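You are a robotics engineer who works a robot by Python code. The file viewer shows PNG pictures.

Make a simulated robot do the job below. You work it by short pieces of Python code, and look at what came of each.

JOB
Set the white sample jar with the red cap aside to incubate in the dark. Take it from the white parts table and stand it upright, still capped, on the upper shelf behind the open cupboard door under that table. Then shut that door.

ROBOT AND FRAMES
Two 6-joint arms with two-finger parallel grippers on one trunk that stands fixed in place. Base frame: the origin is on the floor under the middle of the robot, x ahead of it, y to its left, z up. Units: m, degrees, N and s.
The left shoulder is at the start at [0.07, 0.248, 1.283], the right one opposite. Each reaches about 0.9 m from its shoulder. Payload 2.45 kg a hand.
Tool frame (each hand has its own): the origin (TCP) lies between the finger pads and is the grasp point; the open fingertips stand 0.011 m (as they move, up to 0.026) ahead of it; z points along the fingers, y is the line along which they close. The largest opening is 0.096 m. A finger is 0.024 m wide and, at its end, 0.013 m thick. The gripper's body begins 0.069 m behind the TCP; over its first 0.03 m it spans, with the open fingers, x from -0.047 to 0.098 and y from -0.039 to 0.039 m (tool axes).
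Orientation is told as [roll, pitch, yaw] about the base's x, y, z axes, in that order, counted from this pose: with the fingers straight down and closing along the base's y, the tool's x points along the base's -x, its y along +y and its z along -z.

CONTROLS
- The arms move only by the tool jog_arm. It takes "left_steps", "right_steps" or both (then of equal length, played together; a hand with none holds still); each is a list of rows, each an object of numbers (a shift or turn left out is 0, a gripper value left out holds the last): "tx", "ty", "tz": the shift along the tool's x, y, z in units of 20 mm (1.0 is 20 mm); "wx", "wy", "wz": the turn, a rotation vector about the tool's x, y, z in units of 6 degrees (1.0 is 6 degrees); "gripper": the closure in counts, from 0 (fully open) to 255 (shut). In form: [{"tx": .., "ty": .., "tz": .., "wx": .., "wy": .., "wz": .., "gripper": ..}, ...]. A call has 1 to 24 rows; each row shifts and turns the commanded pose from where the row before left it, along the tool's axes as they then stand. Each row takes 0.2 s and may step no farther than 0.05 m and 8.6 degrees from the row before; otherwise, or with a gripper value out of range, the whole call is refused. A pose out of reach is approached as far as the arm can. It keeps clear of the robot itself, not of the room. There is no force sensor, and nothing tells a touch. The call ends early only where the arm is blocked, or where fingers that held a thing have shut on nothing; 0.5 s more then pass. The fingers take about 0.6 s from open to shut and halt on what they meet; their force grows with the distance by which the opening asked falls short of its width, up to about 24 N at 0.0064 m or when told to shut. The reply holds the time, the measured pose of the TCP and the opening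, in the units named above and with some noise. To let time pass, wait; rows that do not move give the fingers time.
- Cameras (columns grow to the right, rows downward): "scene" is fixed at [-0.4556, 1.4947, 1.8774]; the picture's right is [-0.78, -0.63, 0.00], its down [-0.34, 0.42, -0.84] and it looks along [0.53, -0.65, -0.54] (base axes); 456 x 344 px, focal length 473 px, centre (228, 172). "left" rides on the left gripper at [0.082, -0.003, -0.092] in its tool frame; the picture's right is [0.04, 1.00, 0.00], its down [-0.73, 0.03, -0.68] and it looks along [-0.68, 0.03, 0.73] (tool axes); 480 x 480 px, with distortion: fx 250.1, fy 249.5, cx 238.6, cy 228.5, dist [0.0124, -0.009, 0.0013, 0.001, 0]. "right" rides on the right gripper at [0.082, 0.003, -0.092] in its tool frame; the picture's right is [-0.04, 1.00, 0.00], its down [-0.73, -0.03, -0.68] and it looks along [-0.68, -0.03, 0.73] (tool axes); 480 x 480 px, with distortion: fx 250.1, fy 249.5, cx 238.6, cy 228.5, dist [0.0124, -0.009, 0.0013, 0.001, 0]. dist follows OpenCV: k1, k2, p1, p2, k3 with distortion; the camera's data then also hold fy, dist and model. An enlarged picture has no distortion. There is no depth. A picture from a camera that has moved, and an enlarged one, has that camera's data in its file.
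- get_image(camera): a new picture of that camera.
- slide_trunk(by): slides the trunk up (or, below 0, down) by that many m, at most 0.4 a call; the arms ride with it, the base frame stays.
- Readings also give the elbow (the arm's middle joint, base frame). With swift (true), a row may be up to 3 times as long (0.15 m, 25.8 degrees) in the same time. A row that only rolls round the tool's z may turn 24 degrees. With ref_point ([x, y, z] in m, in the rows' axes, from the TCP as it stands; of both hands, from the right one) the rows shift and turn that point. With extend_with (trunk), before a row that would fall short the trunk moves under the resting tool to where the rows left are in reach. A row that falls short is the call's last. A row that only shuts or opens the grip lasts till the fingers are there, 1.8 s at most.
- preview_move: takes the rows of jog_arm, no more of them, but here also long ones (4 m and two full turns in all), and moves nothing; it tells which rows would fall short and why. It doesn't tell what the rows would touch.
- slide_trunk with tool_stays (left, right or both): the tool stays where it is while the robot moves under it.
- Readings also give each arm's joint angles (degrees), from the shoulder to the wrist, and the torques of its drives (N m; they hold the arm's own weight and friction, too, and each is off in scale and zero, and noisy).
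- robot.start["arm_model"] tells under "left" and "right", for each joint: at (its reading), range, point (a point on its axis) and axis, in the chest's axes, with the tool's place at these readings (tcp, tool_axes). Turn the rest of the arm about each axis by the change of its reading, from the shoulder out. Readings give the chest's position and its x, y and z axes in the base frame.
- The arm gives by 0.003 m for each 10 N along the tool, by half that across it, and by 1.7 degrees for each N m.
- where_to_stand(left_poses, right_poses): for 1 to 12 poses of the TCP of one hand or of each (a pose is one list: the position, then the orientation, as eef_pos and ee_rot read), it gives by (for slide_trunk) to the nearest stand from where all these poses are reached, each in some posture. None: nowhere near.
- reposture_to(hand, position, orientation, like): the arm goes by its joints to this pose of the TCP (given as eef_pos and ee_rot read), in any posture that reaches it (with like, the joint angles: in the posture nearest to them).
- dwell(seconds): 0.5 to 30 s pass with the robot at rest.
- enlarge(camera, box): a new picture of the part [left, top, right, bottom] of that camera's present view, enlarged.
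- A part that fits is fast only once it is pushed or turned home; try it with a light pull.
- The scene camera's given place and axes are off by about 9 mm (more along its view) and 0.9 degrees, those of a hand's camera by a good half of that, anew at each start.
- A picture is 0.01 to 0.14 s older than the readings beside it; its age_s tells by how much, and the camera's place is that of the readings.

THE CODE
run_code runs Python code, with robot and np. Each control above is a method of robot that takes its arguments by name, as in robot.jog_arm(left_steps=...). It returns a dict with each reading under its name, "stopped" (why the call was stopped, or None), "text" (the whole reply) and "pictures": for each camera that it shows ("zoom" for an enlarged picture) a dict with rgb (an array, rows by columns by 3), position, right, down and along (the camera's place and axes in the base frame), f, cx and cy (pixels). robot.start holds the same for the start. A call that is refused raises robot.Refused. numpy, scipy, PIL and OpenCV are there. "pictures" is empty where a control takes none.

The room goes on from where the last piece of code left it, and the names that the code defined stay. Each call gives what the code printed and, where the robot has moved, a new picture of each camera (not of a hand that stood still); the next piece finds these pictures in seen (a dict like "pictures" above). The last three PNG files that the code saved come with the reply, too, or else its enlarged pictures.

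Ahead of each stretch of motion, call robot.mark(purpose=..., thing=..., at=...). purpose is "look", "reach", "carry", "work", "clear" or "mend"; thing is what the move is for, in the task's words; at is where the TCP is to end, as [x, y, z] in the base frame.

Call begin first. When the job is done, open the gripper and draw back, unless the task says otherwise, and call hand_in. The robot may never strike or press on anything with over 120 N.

Request:
begin()

```text
The code runs in /workdir/runs/start0.
time: 0.0
left_eef_pos: [0.5635, 0.2485, 1.2658]
left_ee_rot: [0.1, 0.1, 0.0]
left_width: 0.096
left_joint angles: [152.3, 0.0, 0.0, 91.9, 0.0, -60.2, 0.0]
left_joint torques: [16.09, 0.39, 0.42, -6.94, -0.04, 0.21, 0.06]
left_elbow: [0.2699, 0.251, 1.6012]
right_eef_pos: [0.5618, -0.2481, 1.1883]
right_ee_rot: [0.0, 0.1, 0.0]
right_width: 0.0962
right_joint angles: [146.5, 0.0, 0.0, 97.6, 0.0, -48.7, 0.0]
right_joint torques: [18.29, 1.4, -1.13, -5.75, -0.08, -0.08, 0.23]
right_elbow: [0.3045, -0.2496, 1.5818]
trunk travel left (down, up): [-0.768, 0.072]
chest position: [0.0053, 0.0003, 1.2827]
chest axes: [[1.0, 0.0, -0.0039], [0.0, 1.0, 0.0], [0.0039, 0.0, 1.0]]
at 0 s; pictures: scene, right, left
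```

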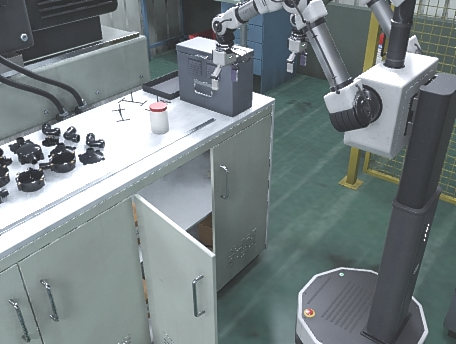

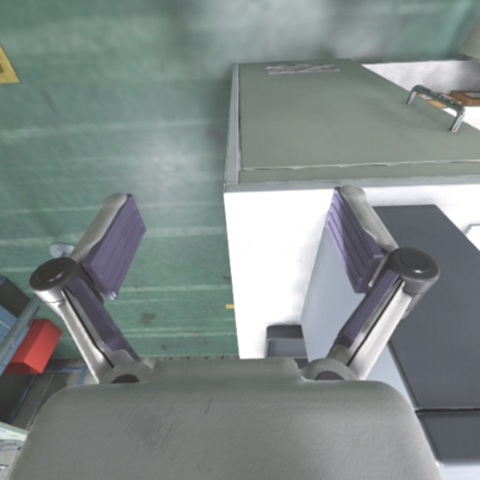

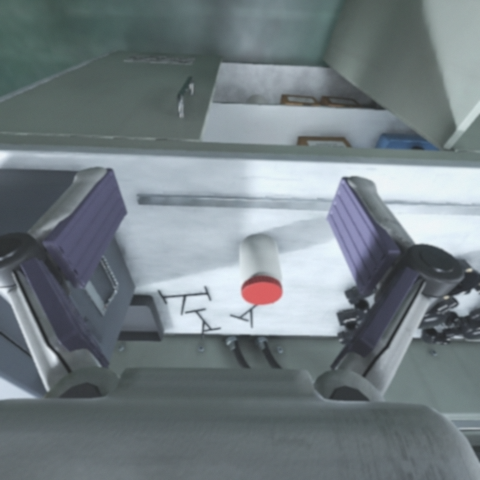

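```python
from PIL import Image
import json
s=robot.start
print({k:v for k,v in s.items() if k not in ('pictures',)})
for c,p in s['pictures'].items():
    print(c,{k:(v if k!='rgb' else v.shape) for k,v in p.items()})
def sv(p,name,scale=1):
    im=Image.fromarray(p['rgb'])
    if scale!=1: im=im.resize((int(im.width*scale),int(im.height*scale)),Image.LANCZOS)
    im.save(name)
sv(s['pictures']['scene'],'a.png',3)
z=robot.enlarge(camera='scene',box=[110,130,290,344])
print({k:(v if k!='rgb' else v.shape) for k,v in z['pictures']['zoom'].items()})
sv(z['pictures']['zoom'],'b.png')
sv(s['pictures']['left'],'c.png',2)
```

```text
{'stopped': None, 'text': 'time: 0.0\nleft_eef_pos: [0.5635, 0.2485, 1.2658]\nleft_ee_rot: [0.1, 0.1, 0.0]\nleft_width: 0.096\nleft_joint angles: [152.3, 0.0, 0.0, 91.9, 0.0, -60.2, 0.0]\nleft_joint torques: [16.09, 0.39, 0.42, -6.94, -0.04, 0.21, 0.06]\nleft_elbow: [0.2699, 0.251, 1.6012]\nright_eef_pos: [0.5618, -0.2481, 1.1883]\nright_ee_rot: [0.0, 0.1, 0.0]\nright_width: 0.0962\nright_joint angles: [146.5, 0.0, 0.0, 97.6, 0.0, -48.7, 0.0]\nright_joint torques: [18.29, 1.4, -1.13, -5.75, -0.08, -0.08, 0.23]\nright_elbow: [0.3045, -0.2496, 1.5818]\ntrunk travel left (down, up): [-0.768, 0.072]\nchest position: [0.0053, 0.0003, 1.2827]\nchest axes: [[1.0, 0.0, -0.0039], [0.0, 1.0, 0.0], [0.0039, 0.0, 1.0]]', 'time': 0.0, 'left_eef_pos': [0.5635, 0.2485, 1.2658], 'left_ee_rot': [0.1, 0.1, 0.0], 'left_width': 0.096, 'left_joint angles': [152.3, 0.0, 0.0, 91.9, 0.0, -60.2, 0.0], 'left_joint torques': [16.09, 0.39, 0.42, -6.94, -0.04, 0.21, 0.06], 'left_elbow': [0.2699, 0.251, 1.6012], 'right_eef_pos': [0.5618, -0.2481, 1.1883], 'right_ee_rot': [0.0, 0.1, 0.0], 'right_width': 0.0962, 'right_joint angles': [146.5, 0.0, 0.0, 97.6, 0.0, -48.7, 0.0], 'right_joint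 torques': [18.29, 1.4, -1.13, -5.75, -0.08, -0.08, 0.23], 'right_elbow': [0.3045, -0.2496, 1.5818], 'trunk travel left (down, up)': [-0.768, 0.072], 'chest position': [0.0053, 0.0003, 1.2827], 'chest axes': [[1.0, 0.0, -0.0039], [0.0, 1.0, 0.0], [0.0039, 0.0, 1.0]], 'arm_model': {'left': {'at': [152.25, 0.0, 0.0, 91.91, 0.0, -60.17, 0.0], 'range': [[-66.0, 170.0], [-23.0, 147.0], [0.0, 0.0], [2.0, 144.0], [-164.0, 164.0], [-115.0, 115.0], [-172.0, 172.0]], 'point': [[0.065, 0.1759, 0.0005], [0.065, 0.2482, 0.0005], [0.1171, 0.2482, 0.1005], [0.2661, 0.2482, 0.3194], [0.3681, 0.2482, 0.2975], [0.5524, 0.2482, 0.1935], [0.5528, 0.2482, 0.1385]], 'axis': [[0.0, -1.0, 0.0], [-0.8868, 0.0, 0.4621], [0.0, 0.0, 0.0], [0.0, 1.0, -0.0001], [-0.8709, 0.0, 0.4915], [0.0, -1.0, 0.0], [-0.0068, 0.0, 1.0]], 'slides': [False, False, False, False, False, False, False], 'tcp': [0.5538, 0.2482, -0.0131], 'tool_axes': [[-1.0, 0.0, -0.0068], [0.0, 1.0, 0.0], [0.0068, 0.0, -1.0]]}, 'right': {'at': [146.45, 0.01, 0.0, 97.6, 0.01, -48.68, -0.01], 'range': [[-66.0, 170.0], [-23.0, 147.0], [0.0, 0.0], [2.0, 144.0], [-164.0, 164.0], [-115.0, 115.0], [-172.0, 172.0]], 'point': [[0.065, -0.1759, 0.0005], [0.065, -0.2483, 0.0005], [0.1269, -0.2483, 0.0947], [0.2974, -0.2483, 0.2975], [0.3929, -0.2483, 0.2556], [0.5528, -0.2483, 0.117], [0.5532, -0.2483, 0.062]], 'axis': [[0.0, -1.0, 0.0], [0.8356, 0.0, -0.5494], [0.0, 0.0, 0.0], [0.0001, 1.0, 0.0001], [0.7555, 0.0, -0.6551], [-0.0001, -1.0, -0.0002], [0.0069, 0.0002, -1.0]], 'slides': [False, False, False, False, False, False, False], 'tcp': [0.5542, -0.2483, -0.0896], 'tool_axes': [[-1.0, -0.0001, -0.0069], [-0.0001, 1.0, 0.0002], [0.0069, 0.0002, -1.0]]}}}
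scene {'position': array([-0.4556,  1.4947,  1.8774]), 'right': array([-0.7762, -0.6305,  0.    ]), 'down': array([-0.34  ,  0.4185, -0.8422]), 'along': array([ 0.531 , -0.6537, -0.5392]), 'f': 472.6, 'cx': 228.0, 'cy': 172.0, 'age_s': 0.119, 'rgb': (344, 456, 3)}
right {'position': array([ 0.4812, -0.2441,  1.2812]), 'right': array([ 0.039 ,  0.9992, -0.0014]), 'down': array([ 0.7347, -0.0277,  0.6778]), 'along': array([ 0.6773, -0.0275, -0.7352]), 'f': 250.1, 'cx': 238.6, 'cy': 228.5, 'fy': 249.5, 'dist': array([ 0.0124, -0.009 ,  0.0013,  0.001 ,  0.    ]), 'model': 'radial', 'age_s': 0.092, 'rgb': (480, 480, 3)}
left {'position': array([0.4834, 0.2447, 1.3564]), 'right': array([-4.070e-02,  9.992e-01,  2.000e-04]), 'down': array([0.734 , 0.0297, 0.6785]), 'along': array([ 0.6779,  0.0278, -0.7346]), 'f': 250.1, 'cx': 238.6, 'cy': 228.5, 'fy': 249.5, 'dist': array([ 0.0124, -0.009 ,  0.0013,  0.001 ,  0.    ]), 'model': 'radial', 'age_s': 0.101, 'rgb': (480, 480, 3)}
{'position': array([-0.4556,  1.4947,  1.8774]), 'right': array([-0.7762, -0.6305,  0.    ]), 'down': array([-0.34  ,  0.4185, -0.8422]), 'along': array([ 0.531 , -0.6537, -0.5392]), 'f': 759.6, 'cx': 273.0, 'cy': 67.5, 'age_s': 0.119, 'rgb': (344, 456, 3)}
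at 0 s; pictures: a.png, b.png, c.png
```

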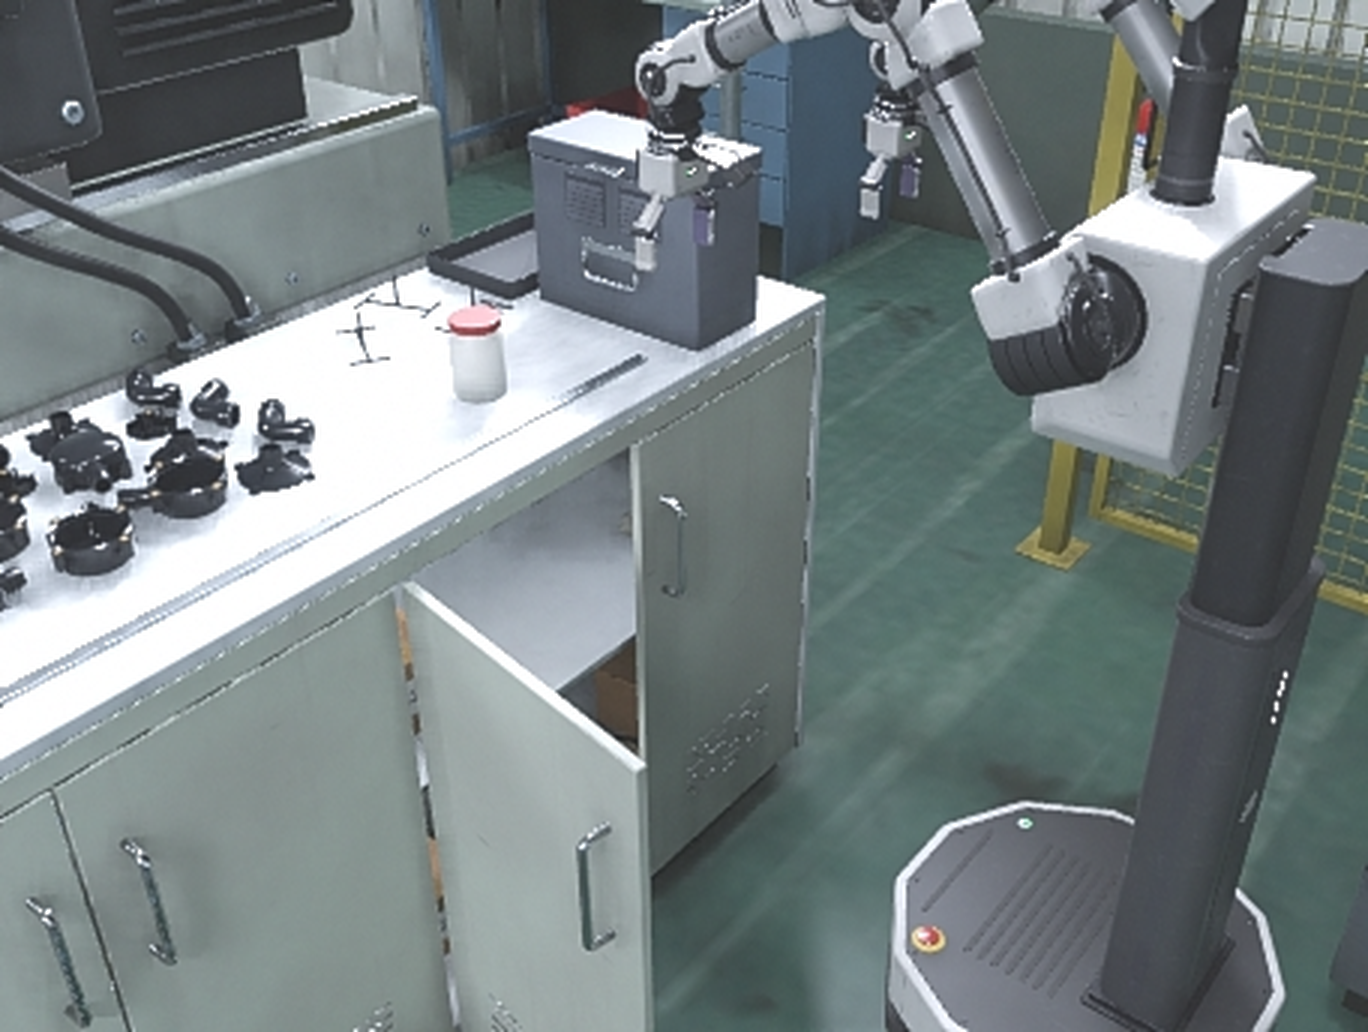

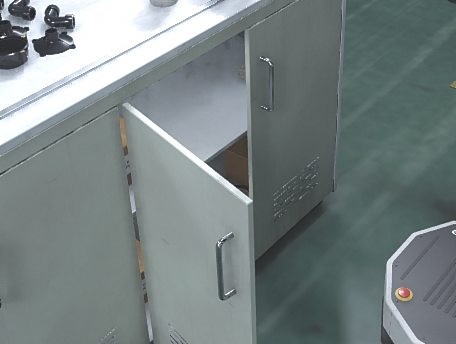

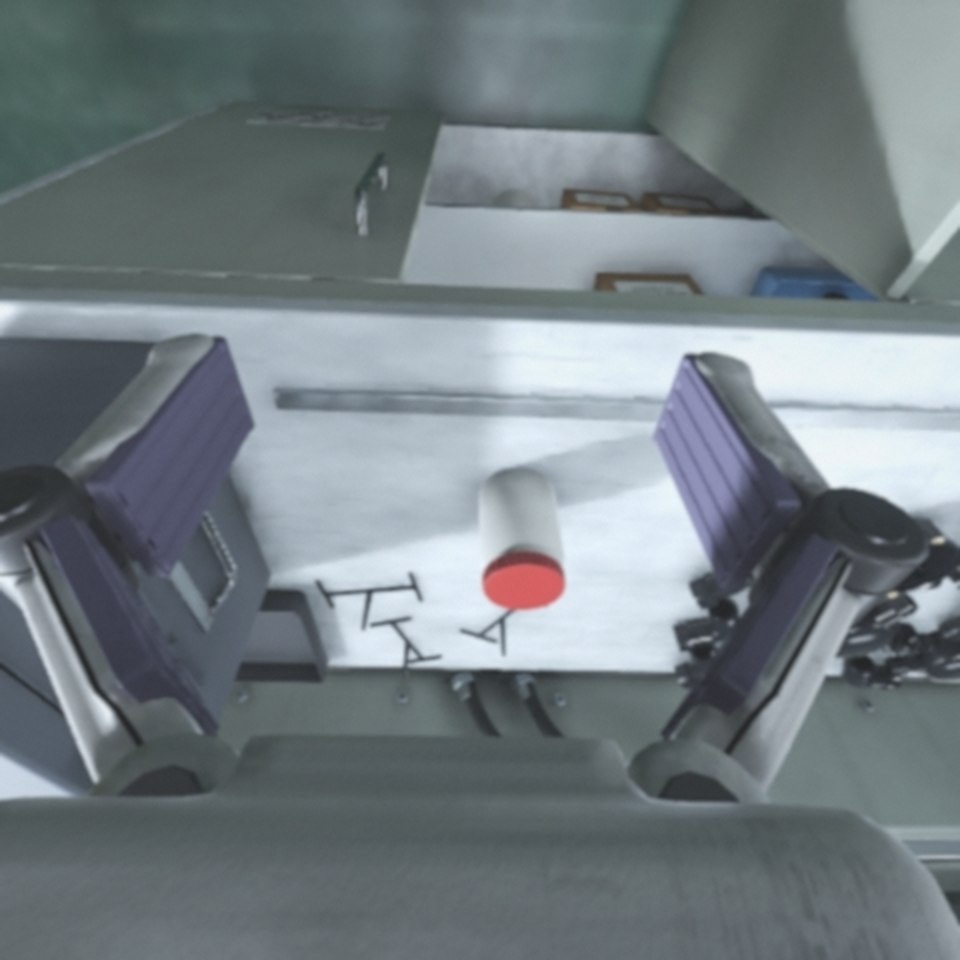

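```python
import cv2
from scipy.spatial.transform import Rotation as Rot
def ray(p,u,v):
    if 'dist' in p and p.get('dist') is not None:
        K=np.array([[p['f'],0,p['cx']],[0,p.get('fy',p['f']),p['cy']],[0,0,1.]])
        x,y=cv2.undistortPoints(np.array([[[u,v]]],float),K,np.array(p['dist'],float))[0,0]
    else:
        x=(u-p['cx'])/p['f'];y=(v-p['cy'])/p.get('fy',p['f'])
    d=np.array(p['along'])+x*np.array(p['right'])+y*np.array(p['down'])
    return np.array(p['position']),d/np.linalg.norm(d)
def proj(p,X):
    d=np.array(X)-p['position'];z=d@p['along'];x=d@p['right']/z;y=d@p['down']/z
    if p.get('dist') is not None:
        k1,k2,p1,p2,k3=p['dist'];r=x*x+y*y;f=1+k1*r+k2*r*r+k3*r**3
        x,y=x*f+2*p1*x*y+p2*(r+2*x*x),y*f+p1*(r+2*y*y)+2*p2*x*y
    return np.array([p['cx']+p['f']*x,p['cy']+p.get('fy',p['f'])*y])
def tri(*rays):
    A=np.zeros((3,3));b=np.zeros(3)
    for o,d in rays:
        M=np.eye(3)-np.outer(d,d);A+=M;b+=M@o
    X=np.linalg.solve(A,b)
    return X,[round(float(np.linalg.norm(np.cross(X-o,d))),4) for o,d in rays]
def hit(r,ax,val):
    o,d=r;return o+d*(val-o[ax])/d[ax]
def zoom(cam,box,name=None,scale=2):
    p=robot.enlarge(camera=cam,box=box)['pictures']['zoom']
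    if name: sv(p,name,scale)
    return p
S0=s['pictures']['scene'];L0=s['pictures']['left'];R0=s['pictures']['right']
z1=zoom('scene',[120,85,200,145],'a.png')
z2=zoom('left',[210,220,310,320],'b.png')
z3=zoom('left',[180,0,480,220],'c.png')
for z in (z1,z2,z3): print({k:(v if k!='rgb' else v.shape) for k,v in z.items()})
```

```text
{'position': array([-0.4556,  1.4947,  1.8774]), 'right': array([-0.7762, -0.6305,  0.    ]), 'down': array([-0.34  ,  0.4185, -0.8422]), 'along': array([ 0.531 , -0.6537, -0.5392]), 'f': 2693.6, 'cx': 615.6, 'cy': 496.9, 'age_s': 0.119, 'rgb': (344, 456, 3)}
{'position': array([0.4834, 0.2447, 1.3564]), 'right': array([-4.070e-02,  9.992e-01,  2.000e-04]), 'down': array([0.734 , 0.0297, 0.6785]), 'along': array([ 0.6779,  0.0278, -0.7346]), 'f': 1201.2, 'cx': 137.3, 'cy': 40.8, 'age_s': 0.101, 'rgb': (480, 480, 3)}
{'position': array([0.4834, 0.2447, 1.3564]), 'right': array([-4.070e-02,  9.992e-01,  2.000e-04]), 'down': array([0.734 , 0.0297, 0.6785]), 'along': array([ 0.6779,  0.0278, -0.7346]), 'f': 398.2, 'cx': 93.5, 'cy': 406.2, 'age_s': 0.101, 'rgb': (480, 480, 3)}
at 0 s; pictures: a.png, b.png, c.png
```

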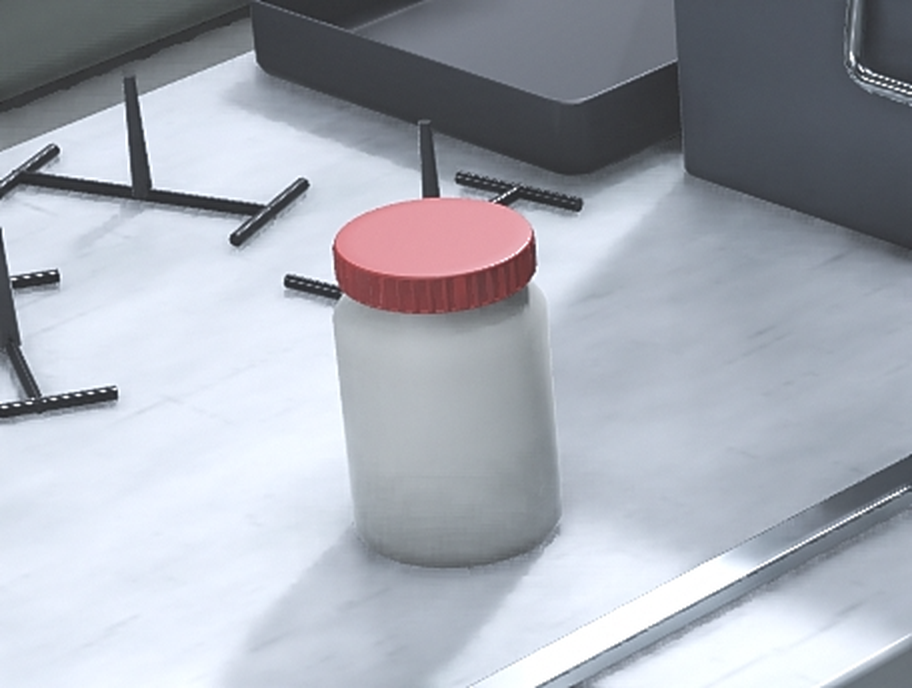

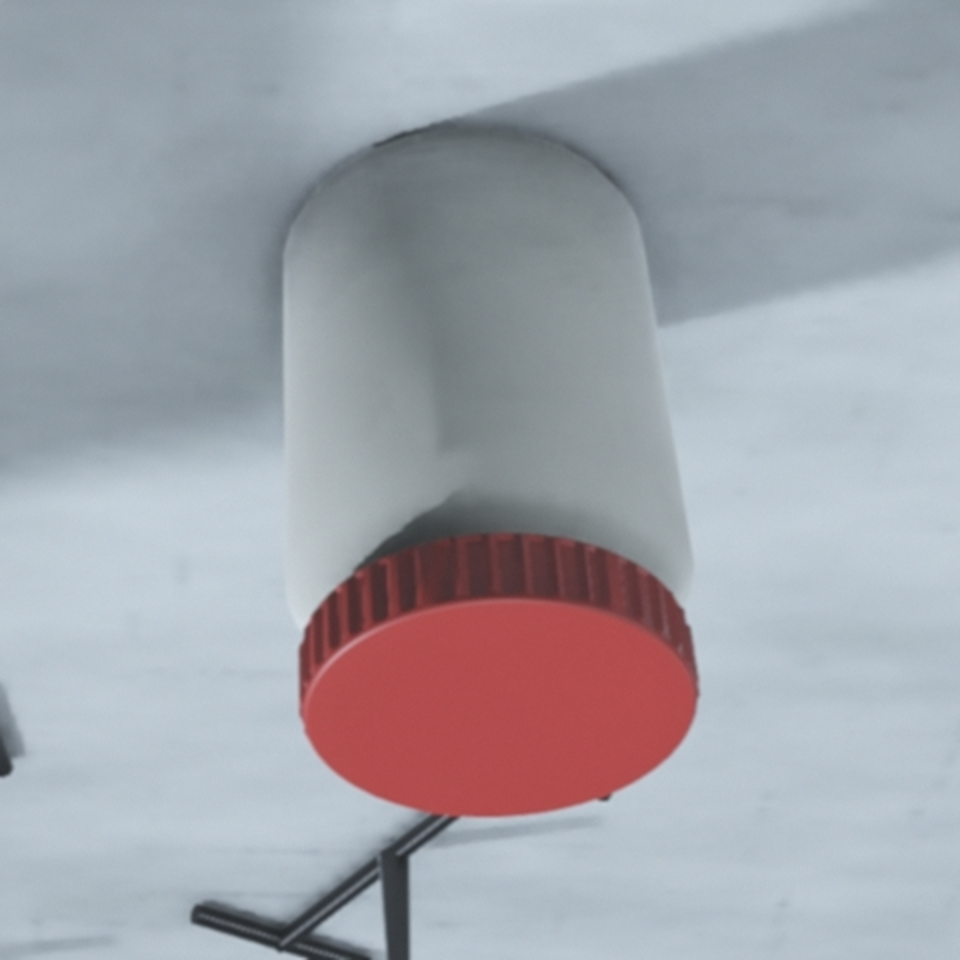

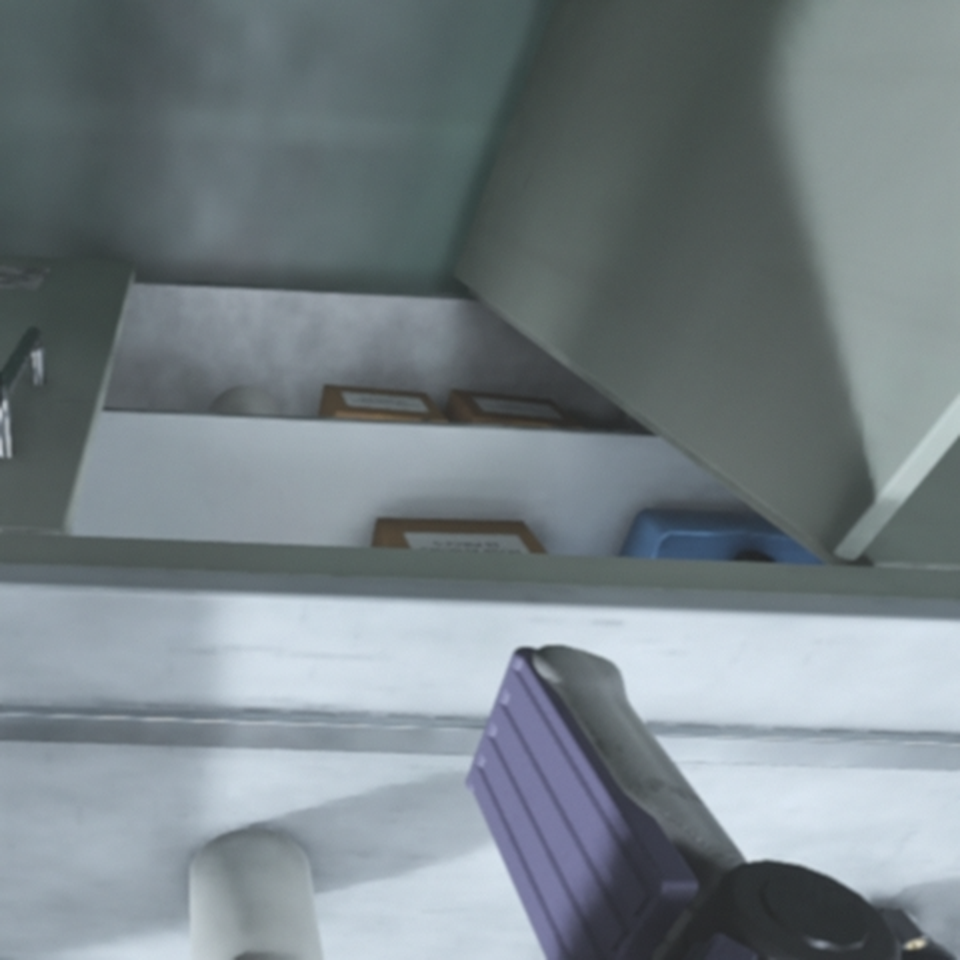

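```python
print('cap',tri(ray(z1,435/2,237/2),ray(z2,500/2,707/2)))
z4=zoom('scene',[125,135,245,225],'a.png')
z5=zoom('scene',[160,215,280,330],'b.png')
z6=zoom('left',[130,20,270,160],'c.png')
```

```text
cap (array([0.88439778, 0.30533095, 1.08081509]), [0.0143, 0.0143])
at 0 s; pictures: a.png, b.png, c.png
```

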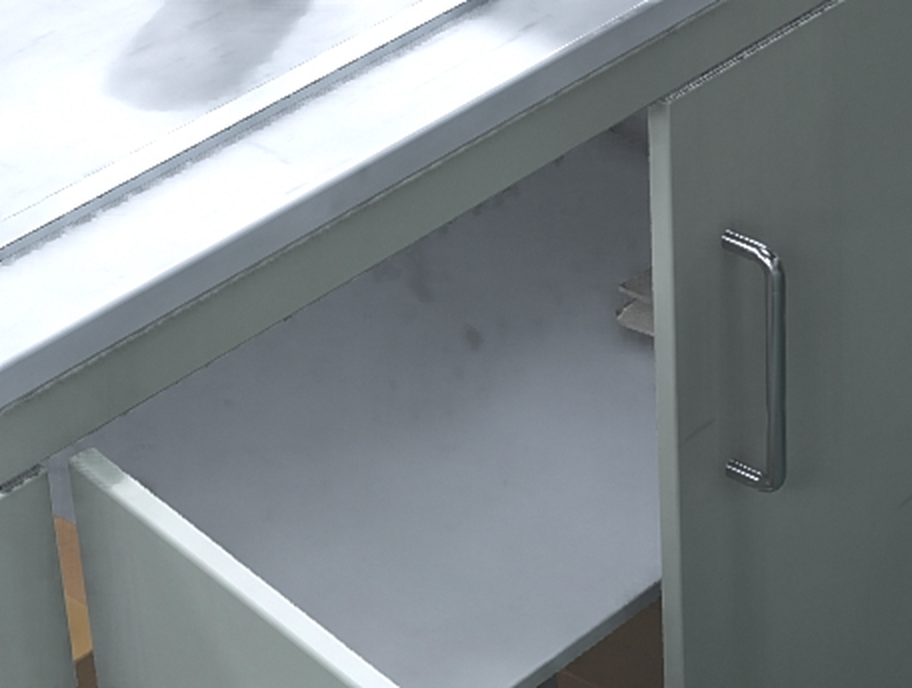

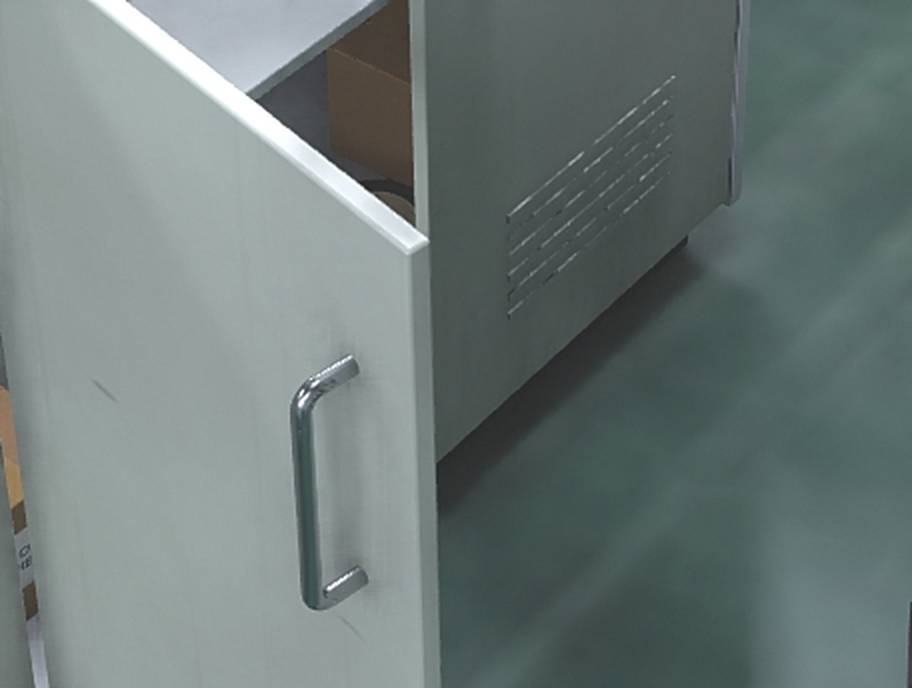

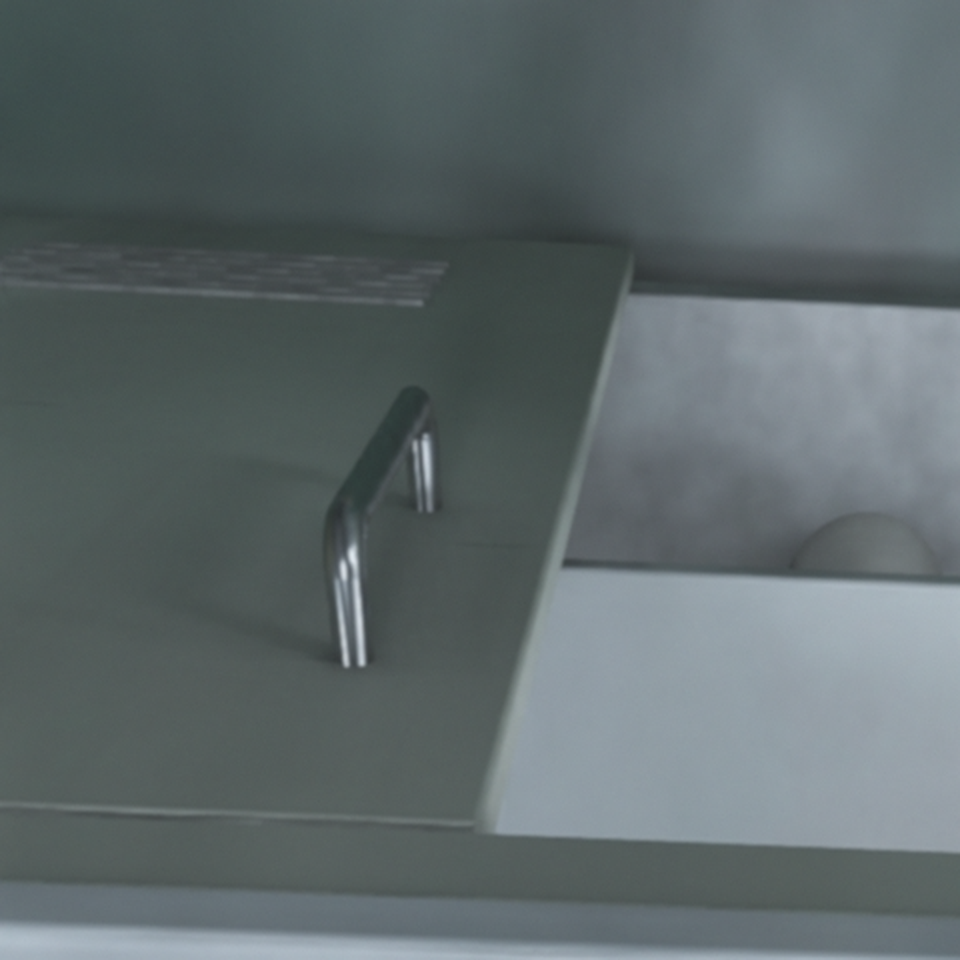

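```python
z7=zoom('scene',[195,35,275,95],'a.png')
z8=zoom('scene',[255,25,335,85],'b.png')
z9=zoom('scene',[200,80,290,148],'c.png')
for nm,c,key in (('L',L0,'left'),('R',R0,'right')):
    t=np.array(s[key+'_eef_pos'])
    for dy in (-.048,.048):
        for dx in (-.012,.012):
            X=t+np.array([dx,dy,-.011])
            print(nm,dx,dy,proj(c,X).round(1),(2*proj(z7 if nm=='L' else z8,X)).round(1))
```

```text
L -0.012 -0.048 [140.4 186.2] [483.8 434.9]
L 0.012 -0.048 [150.3 223.7] [425.  417.8]
L -0.012 0.048 [339.1 192.9] [290.7 523. ]
L 0.012 0.048 [325.5 228.9] [231.1 504.6]
R -0.012 -0.048 [139.7 191.2] [594.5 379.7]
R 0.012 -0.048 [152.8 226.9] [541.1 366.7]
R -0.012 0.048 [335.1 184.9] [461.  446.6]
R 0.012 0.048 [325.4 222. ] [406.8 432.7]
at 0 s; pictures: a.png, b.png, c.png
```

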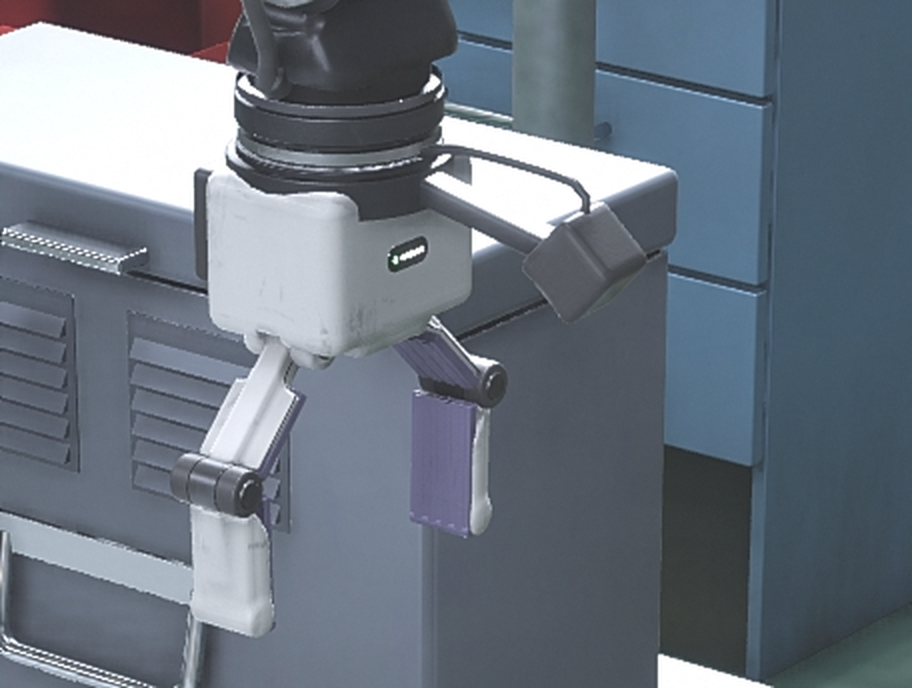

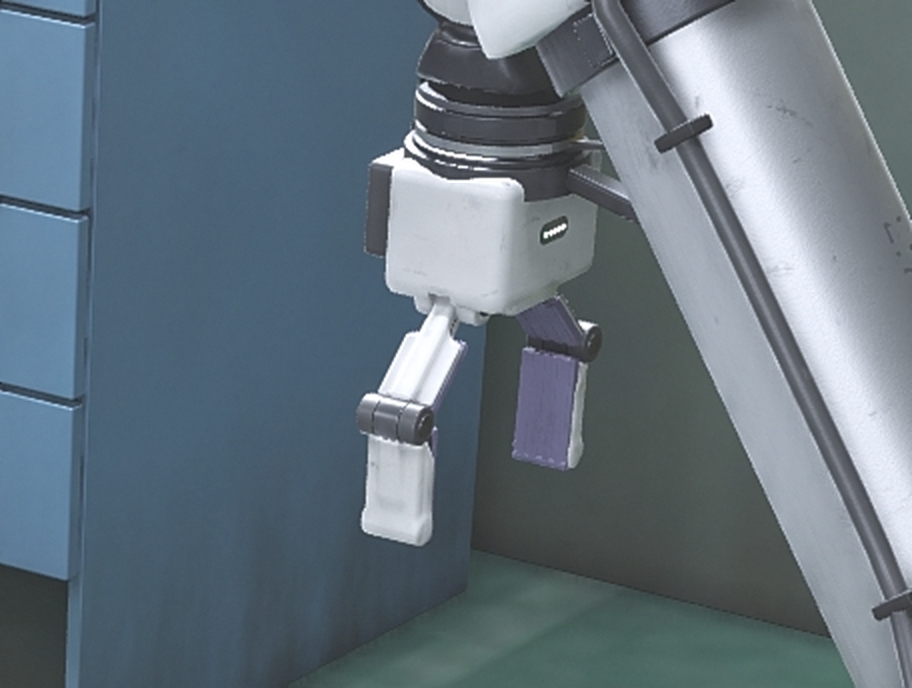

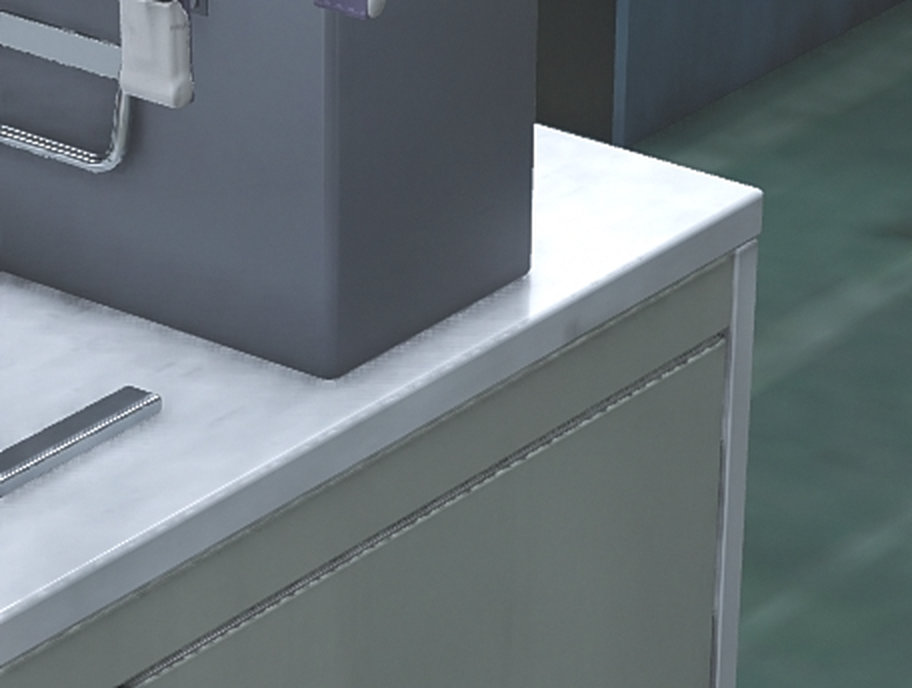

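```python
z10=zoom('right',[200,30,480,310],'a.png')
z11=zoom('left',[110,180,290,360],'b.png')
z12=zoom('scene',[100,70,190,138],'c.png')
```

```text
at 0 s; pictures: a.png, b.png, c.png
```

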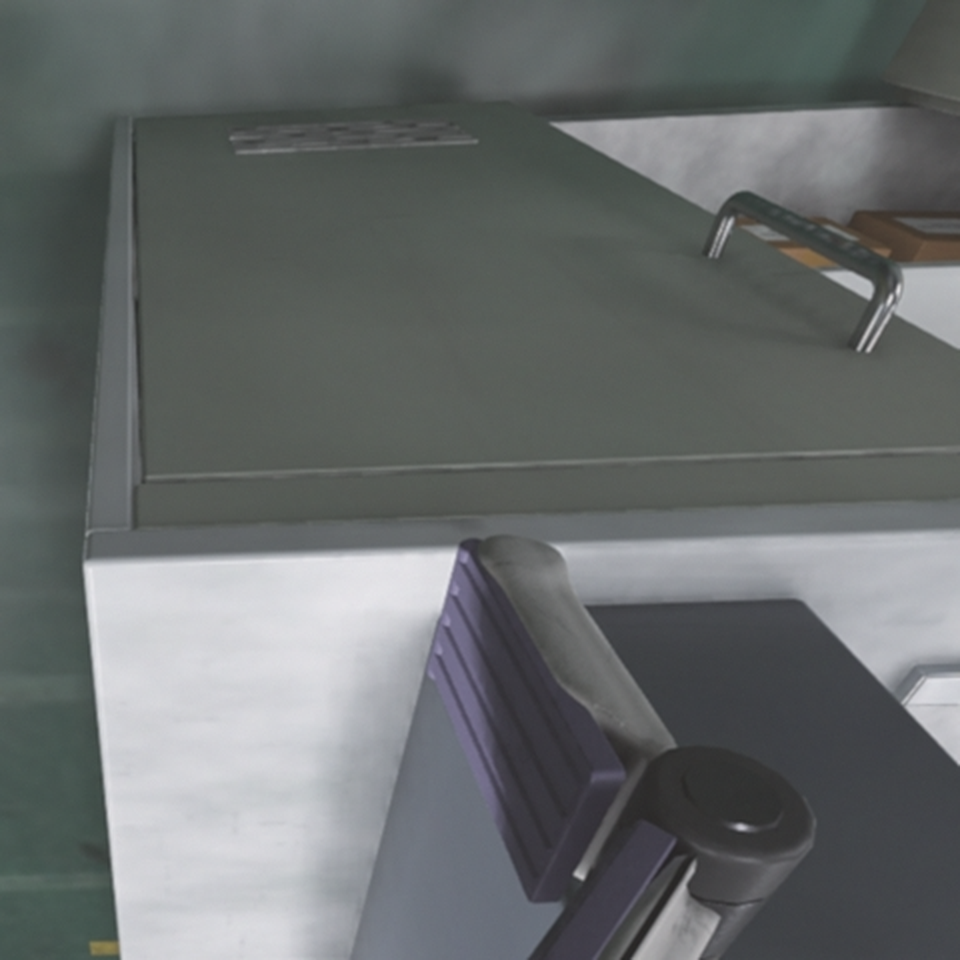

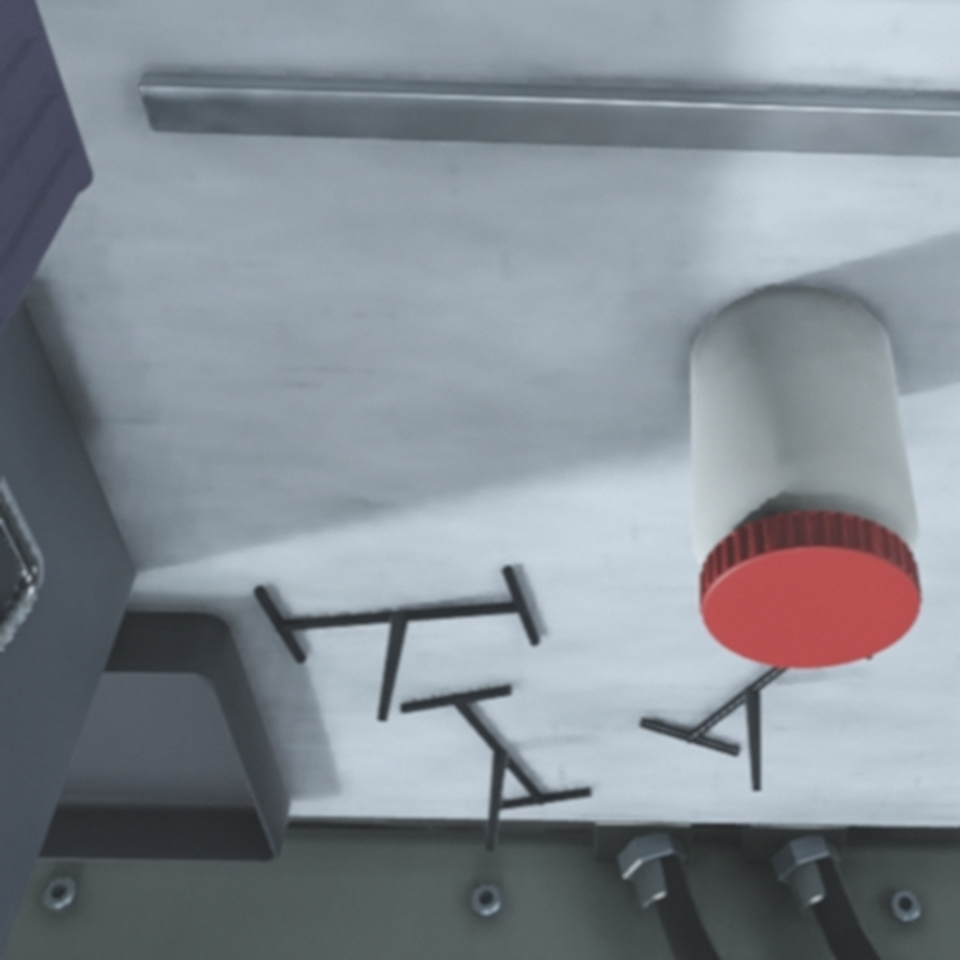

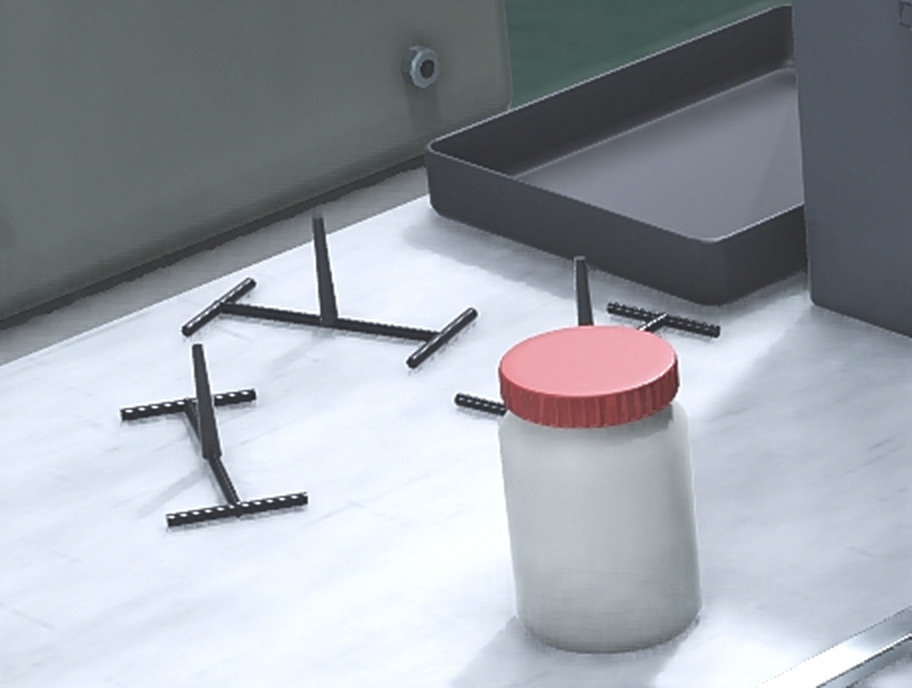

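```python
z13=zoom('left',[0,70,480,400],'a.png',2)
z14=zoom('right',[0,70,480,400],'b.png',2)
print({k:(v if k!='rgb' else v.shape) for k,v in z13.items()})
z15=zoom('scene',[0,120,300,344],'c.png',3)
```

```text
{'position': array([0.4834, 0.2447, 1.3564]), 'right': array([-4.070e-02,  9.992e-01,  2.000e-04]), 'down': array([0.734 , 0.0297, 0.6785]), 'along': array([ 0.6779,  0.0278, -0.7346]), 'f': 249.8, 'cx': 239.3, 'cy': 234.1, 'age_s': 0.101, 'rgb': (480, 480, 3)}
at 0 s; pictures: a.png, b.png, c.png
```

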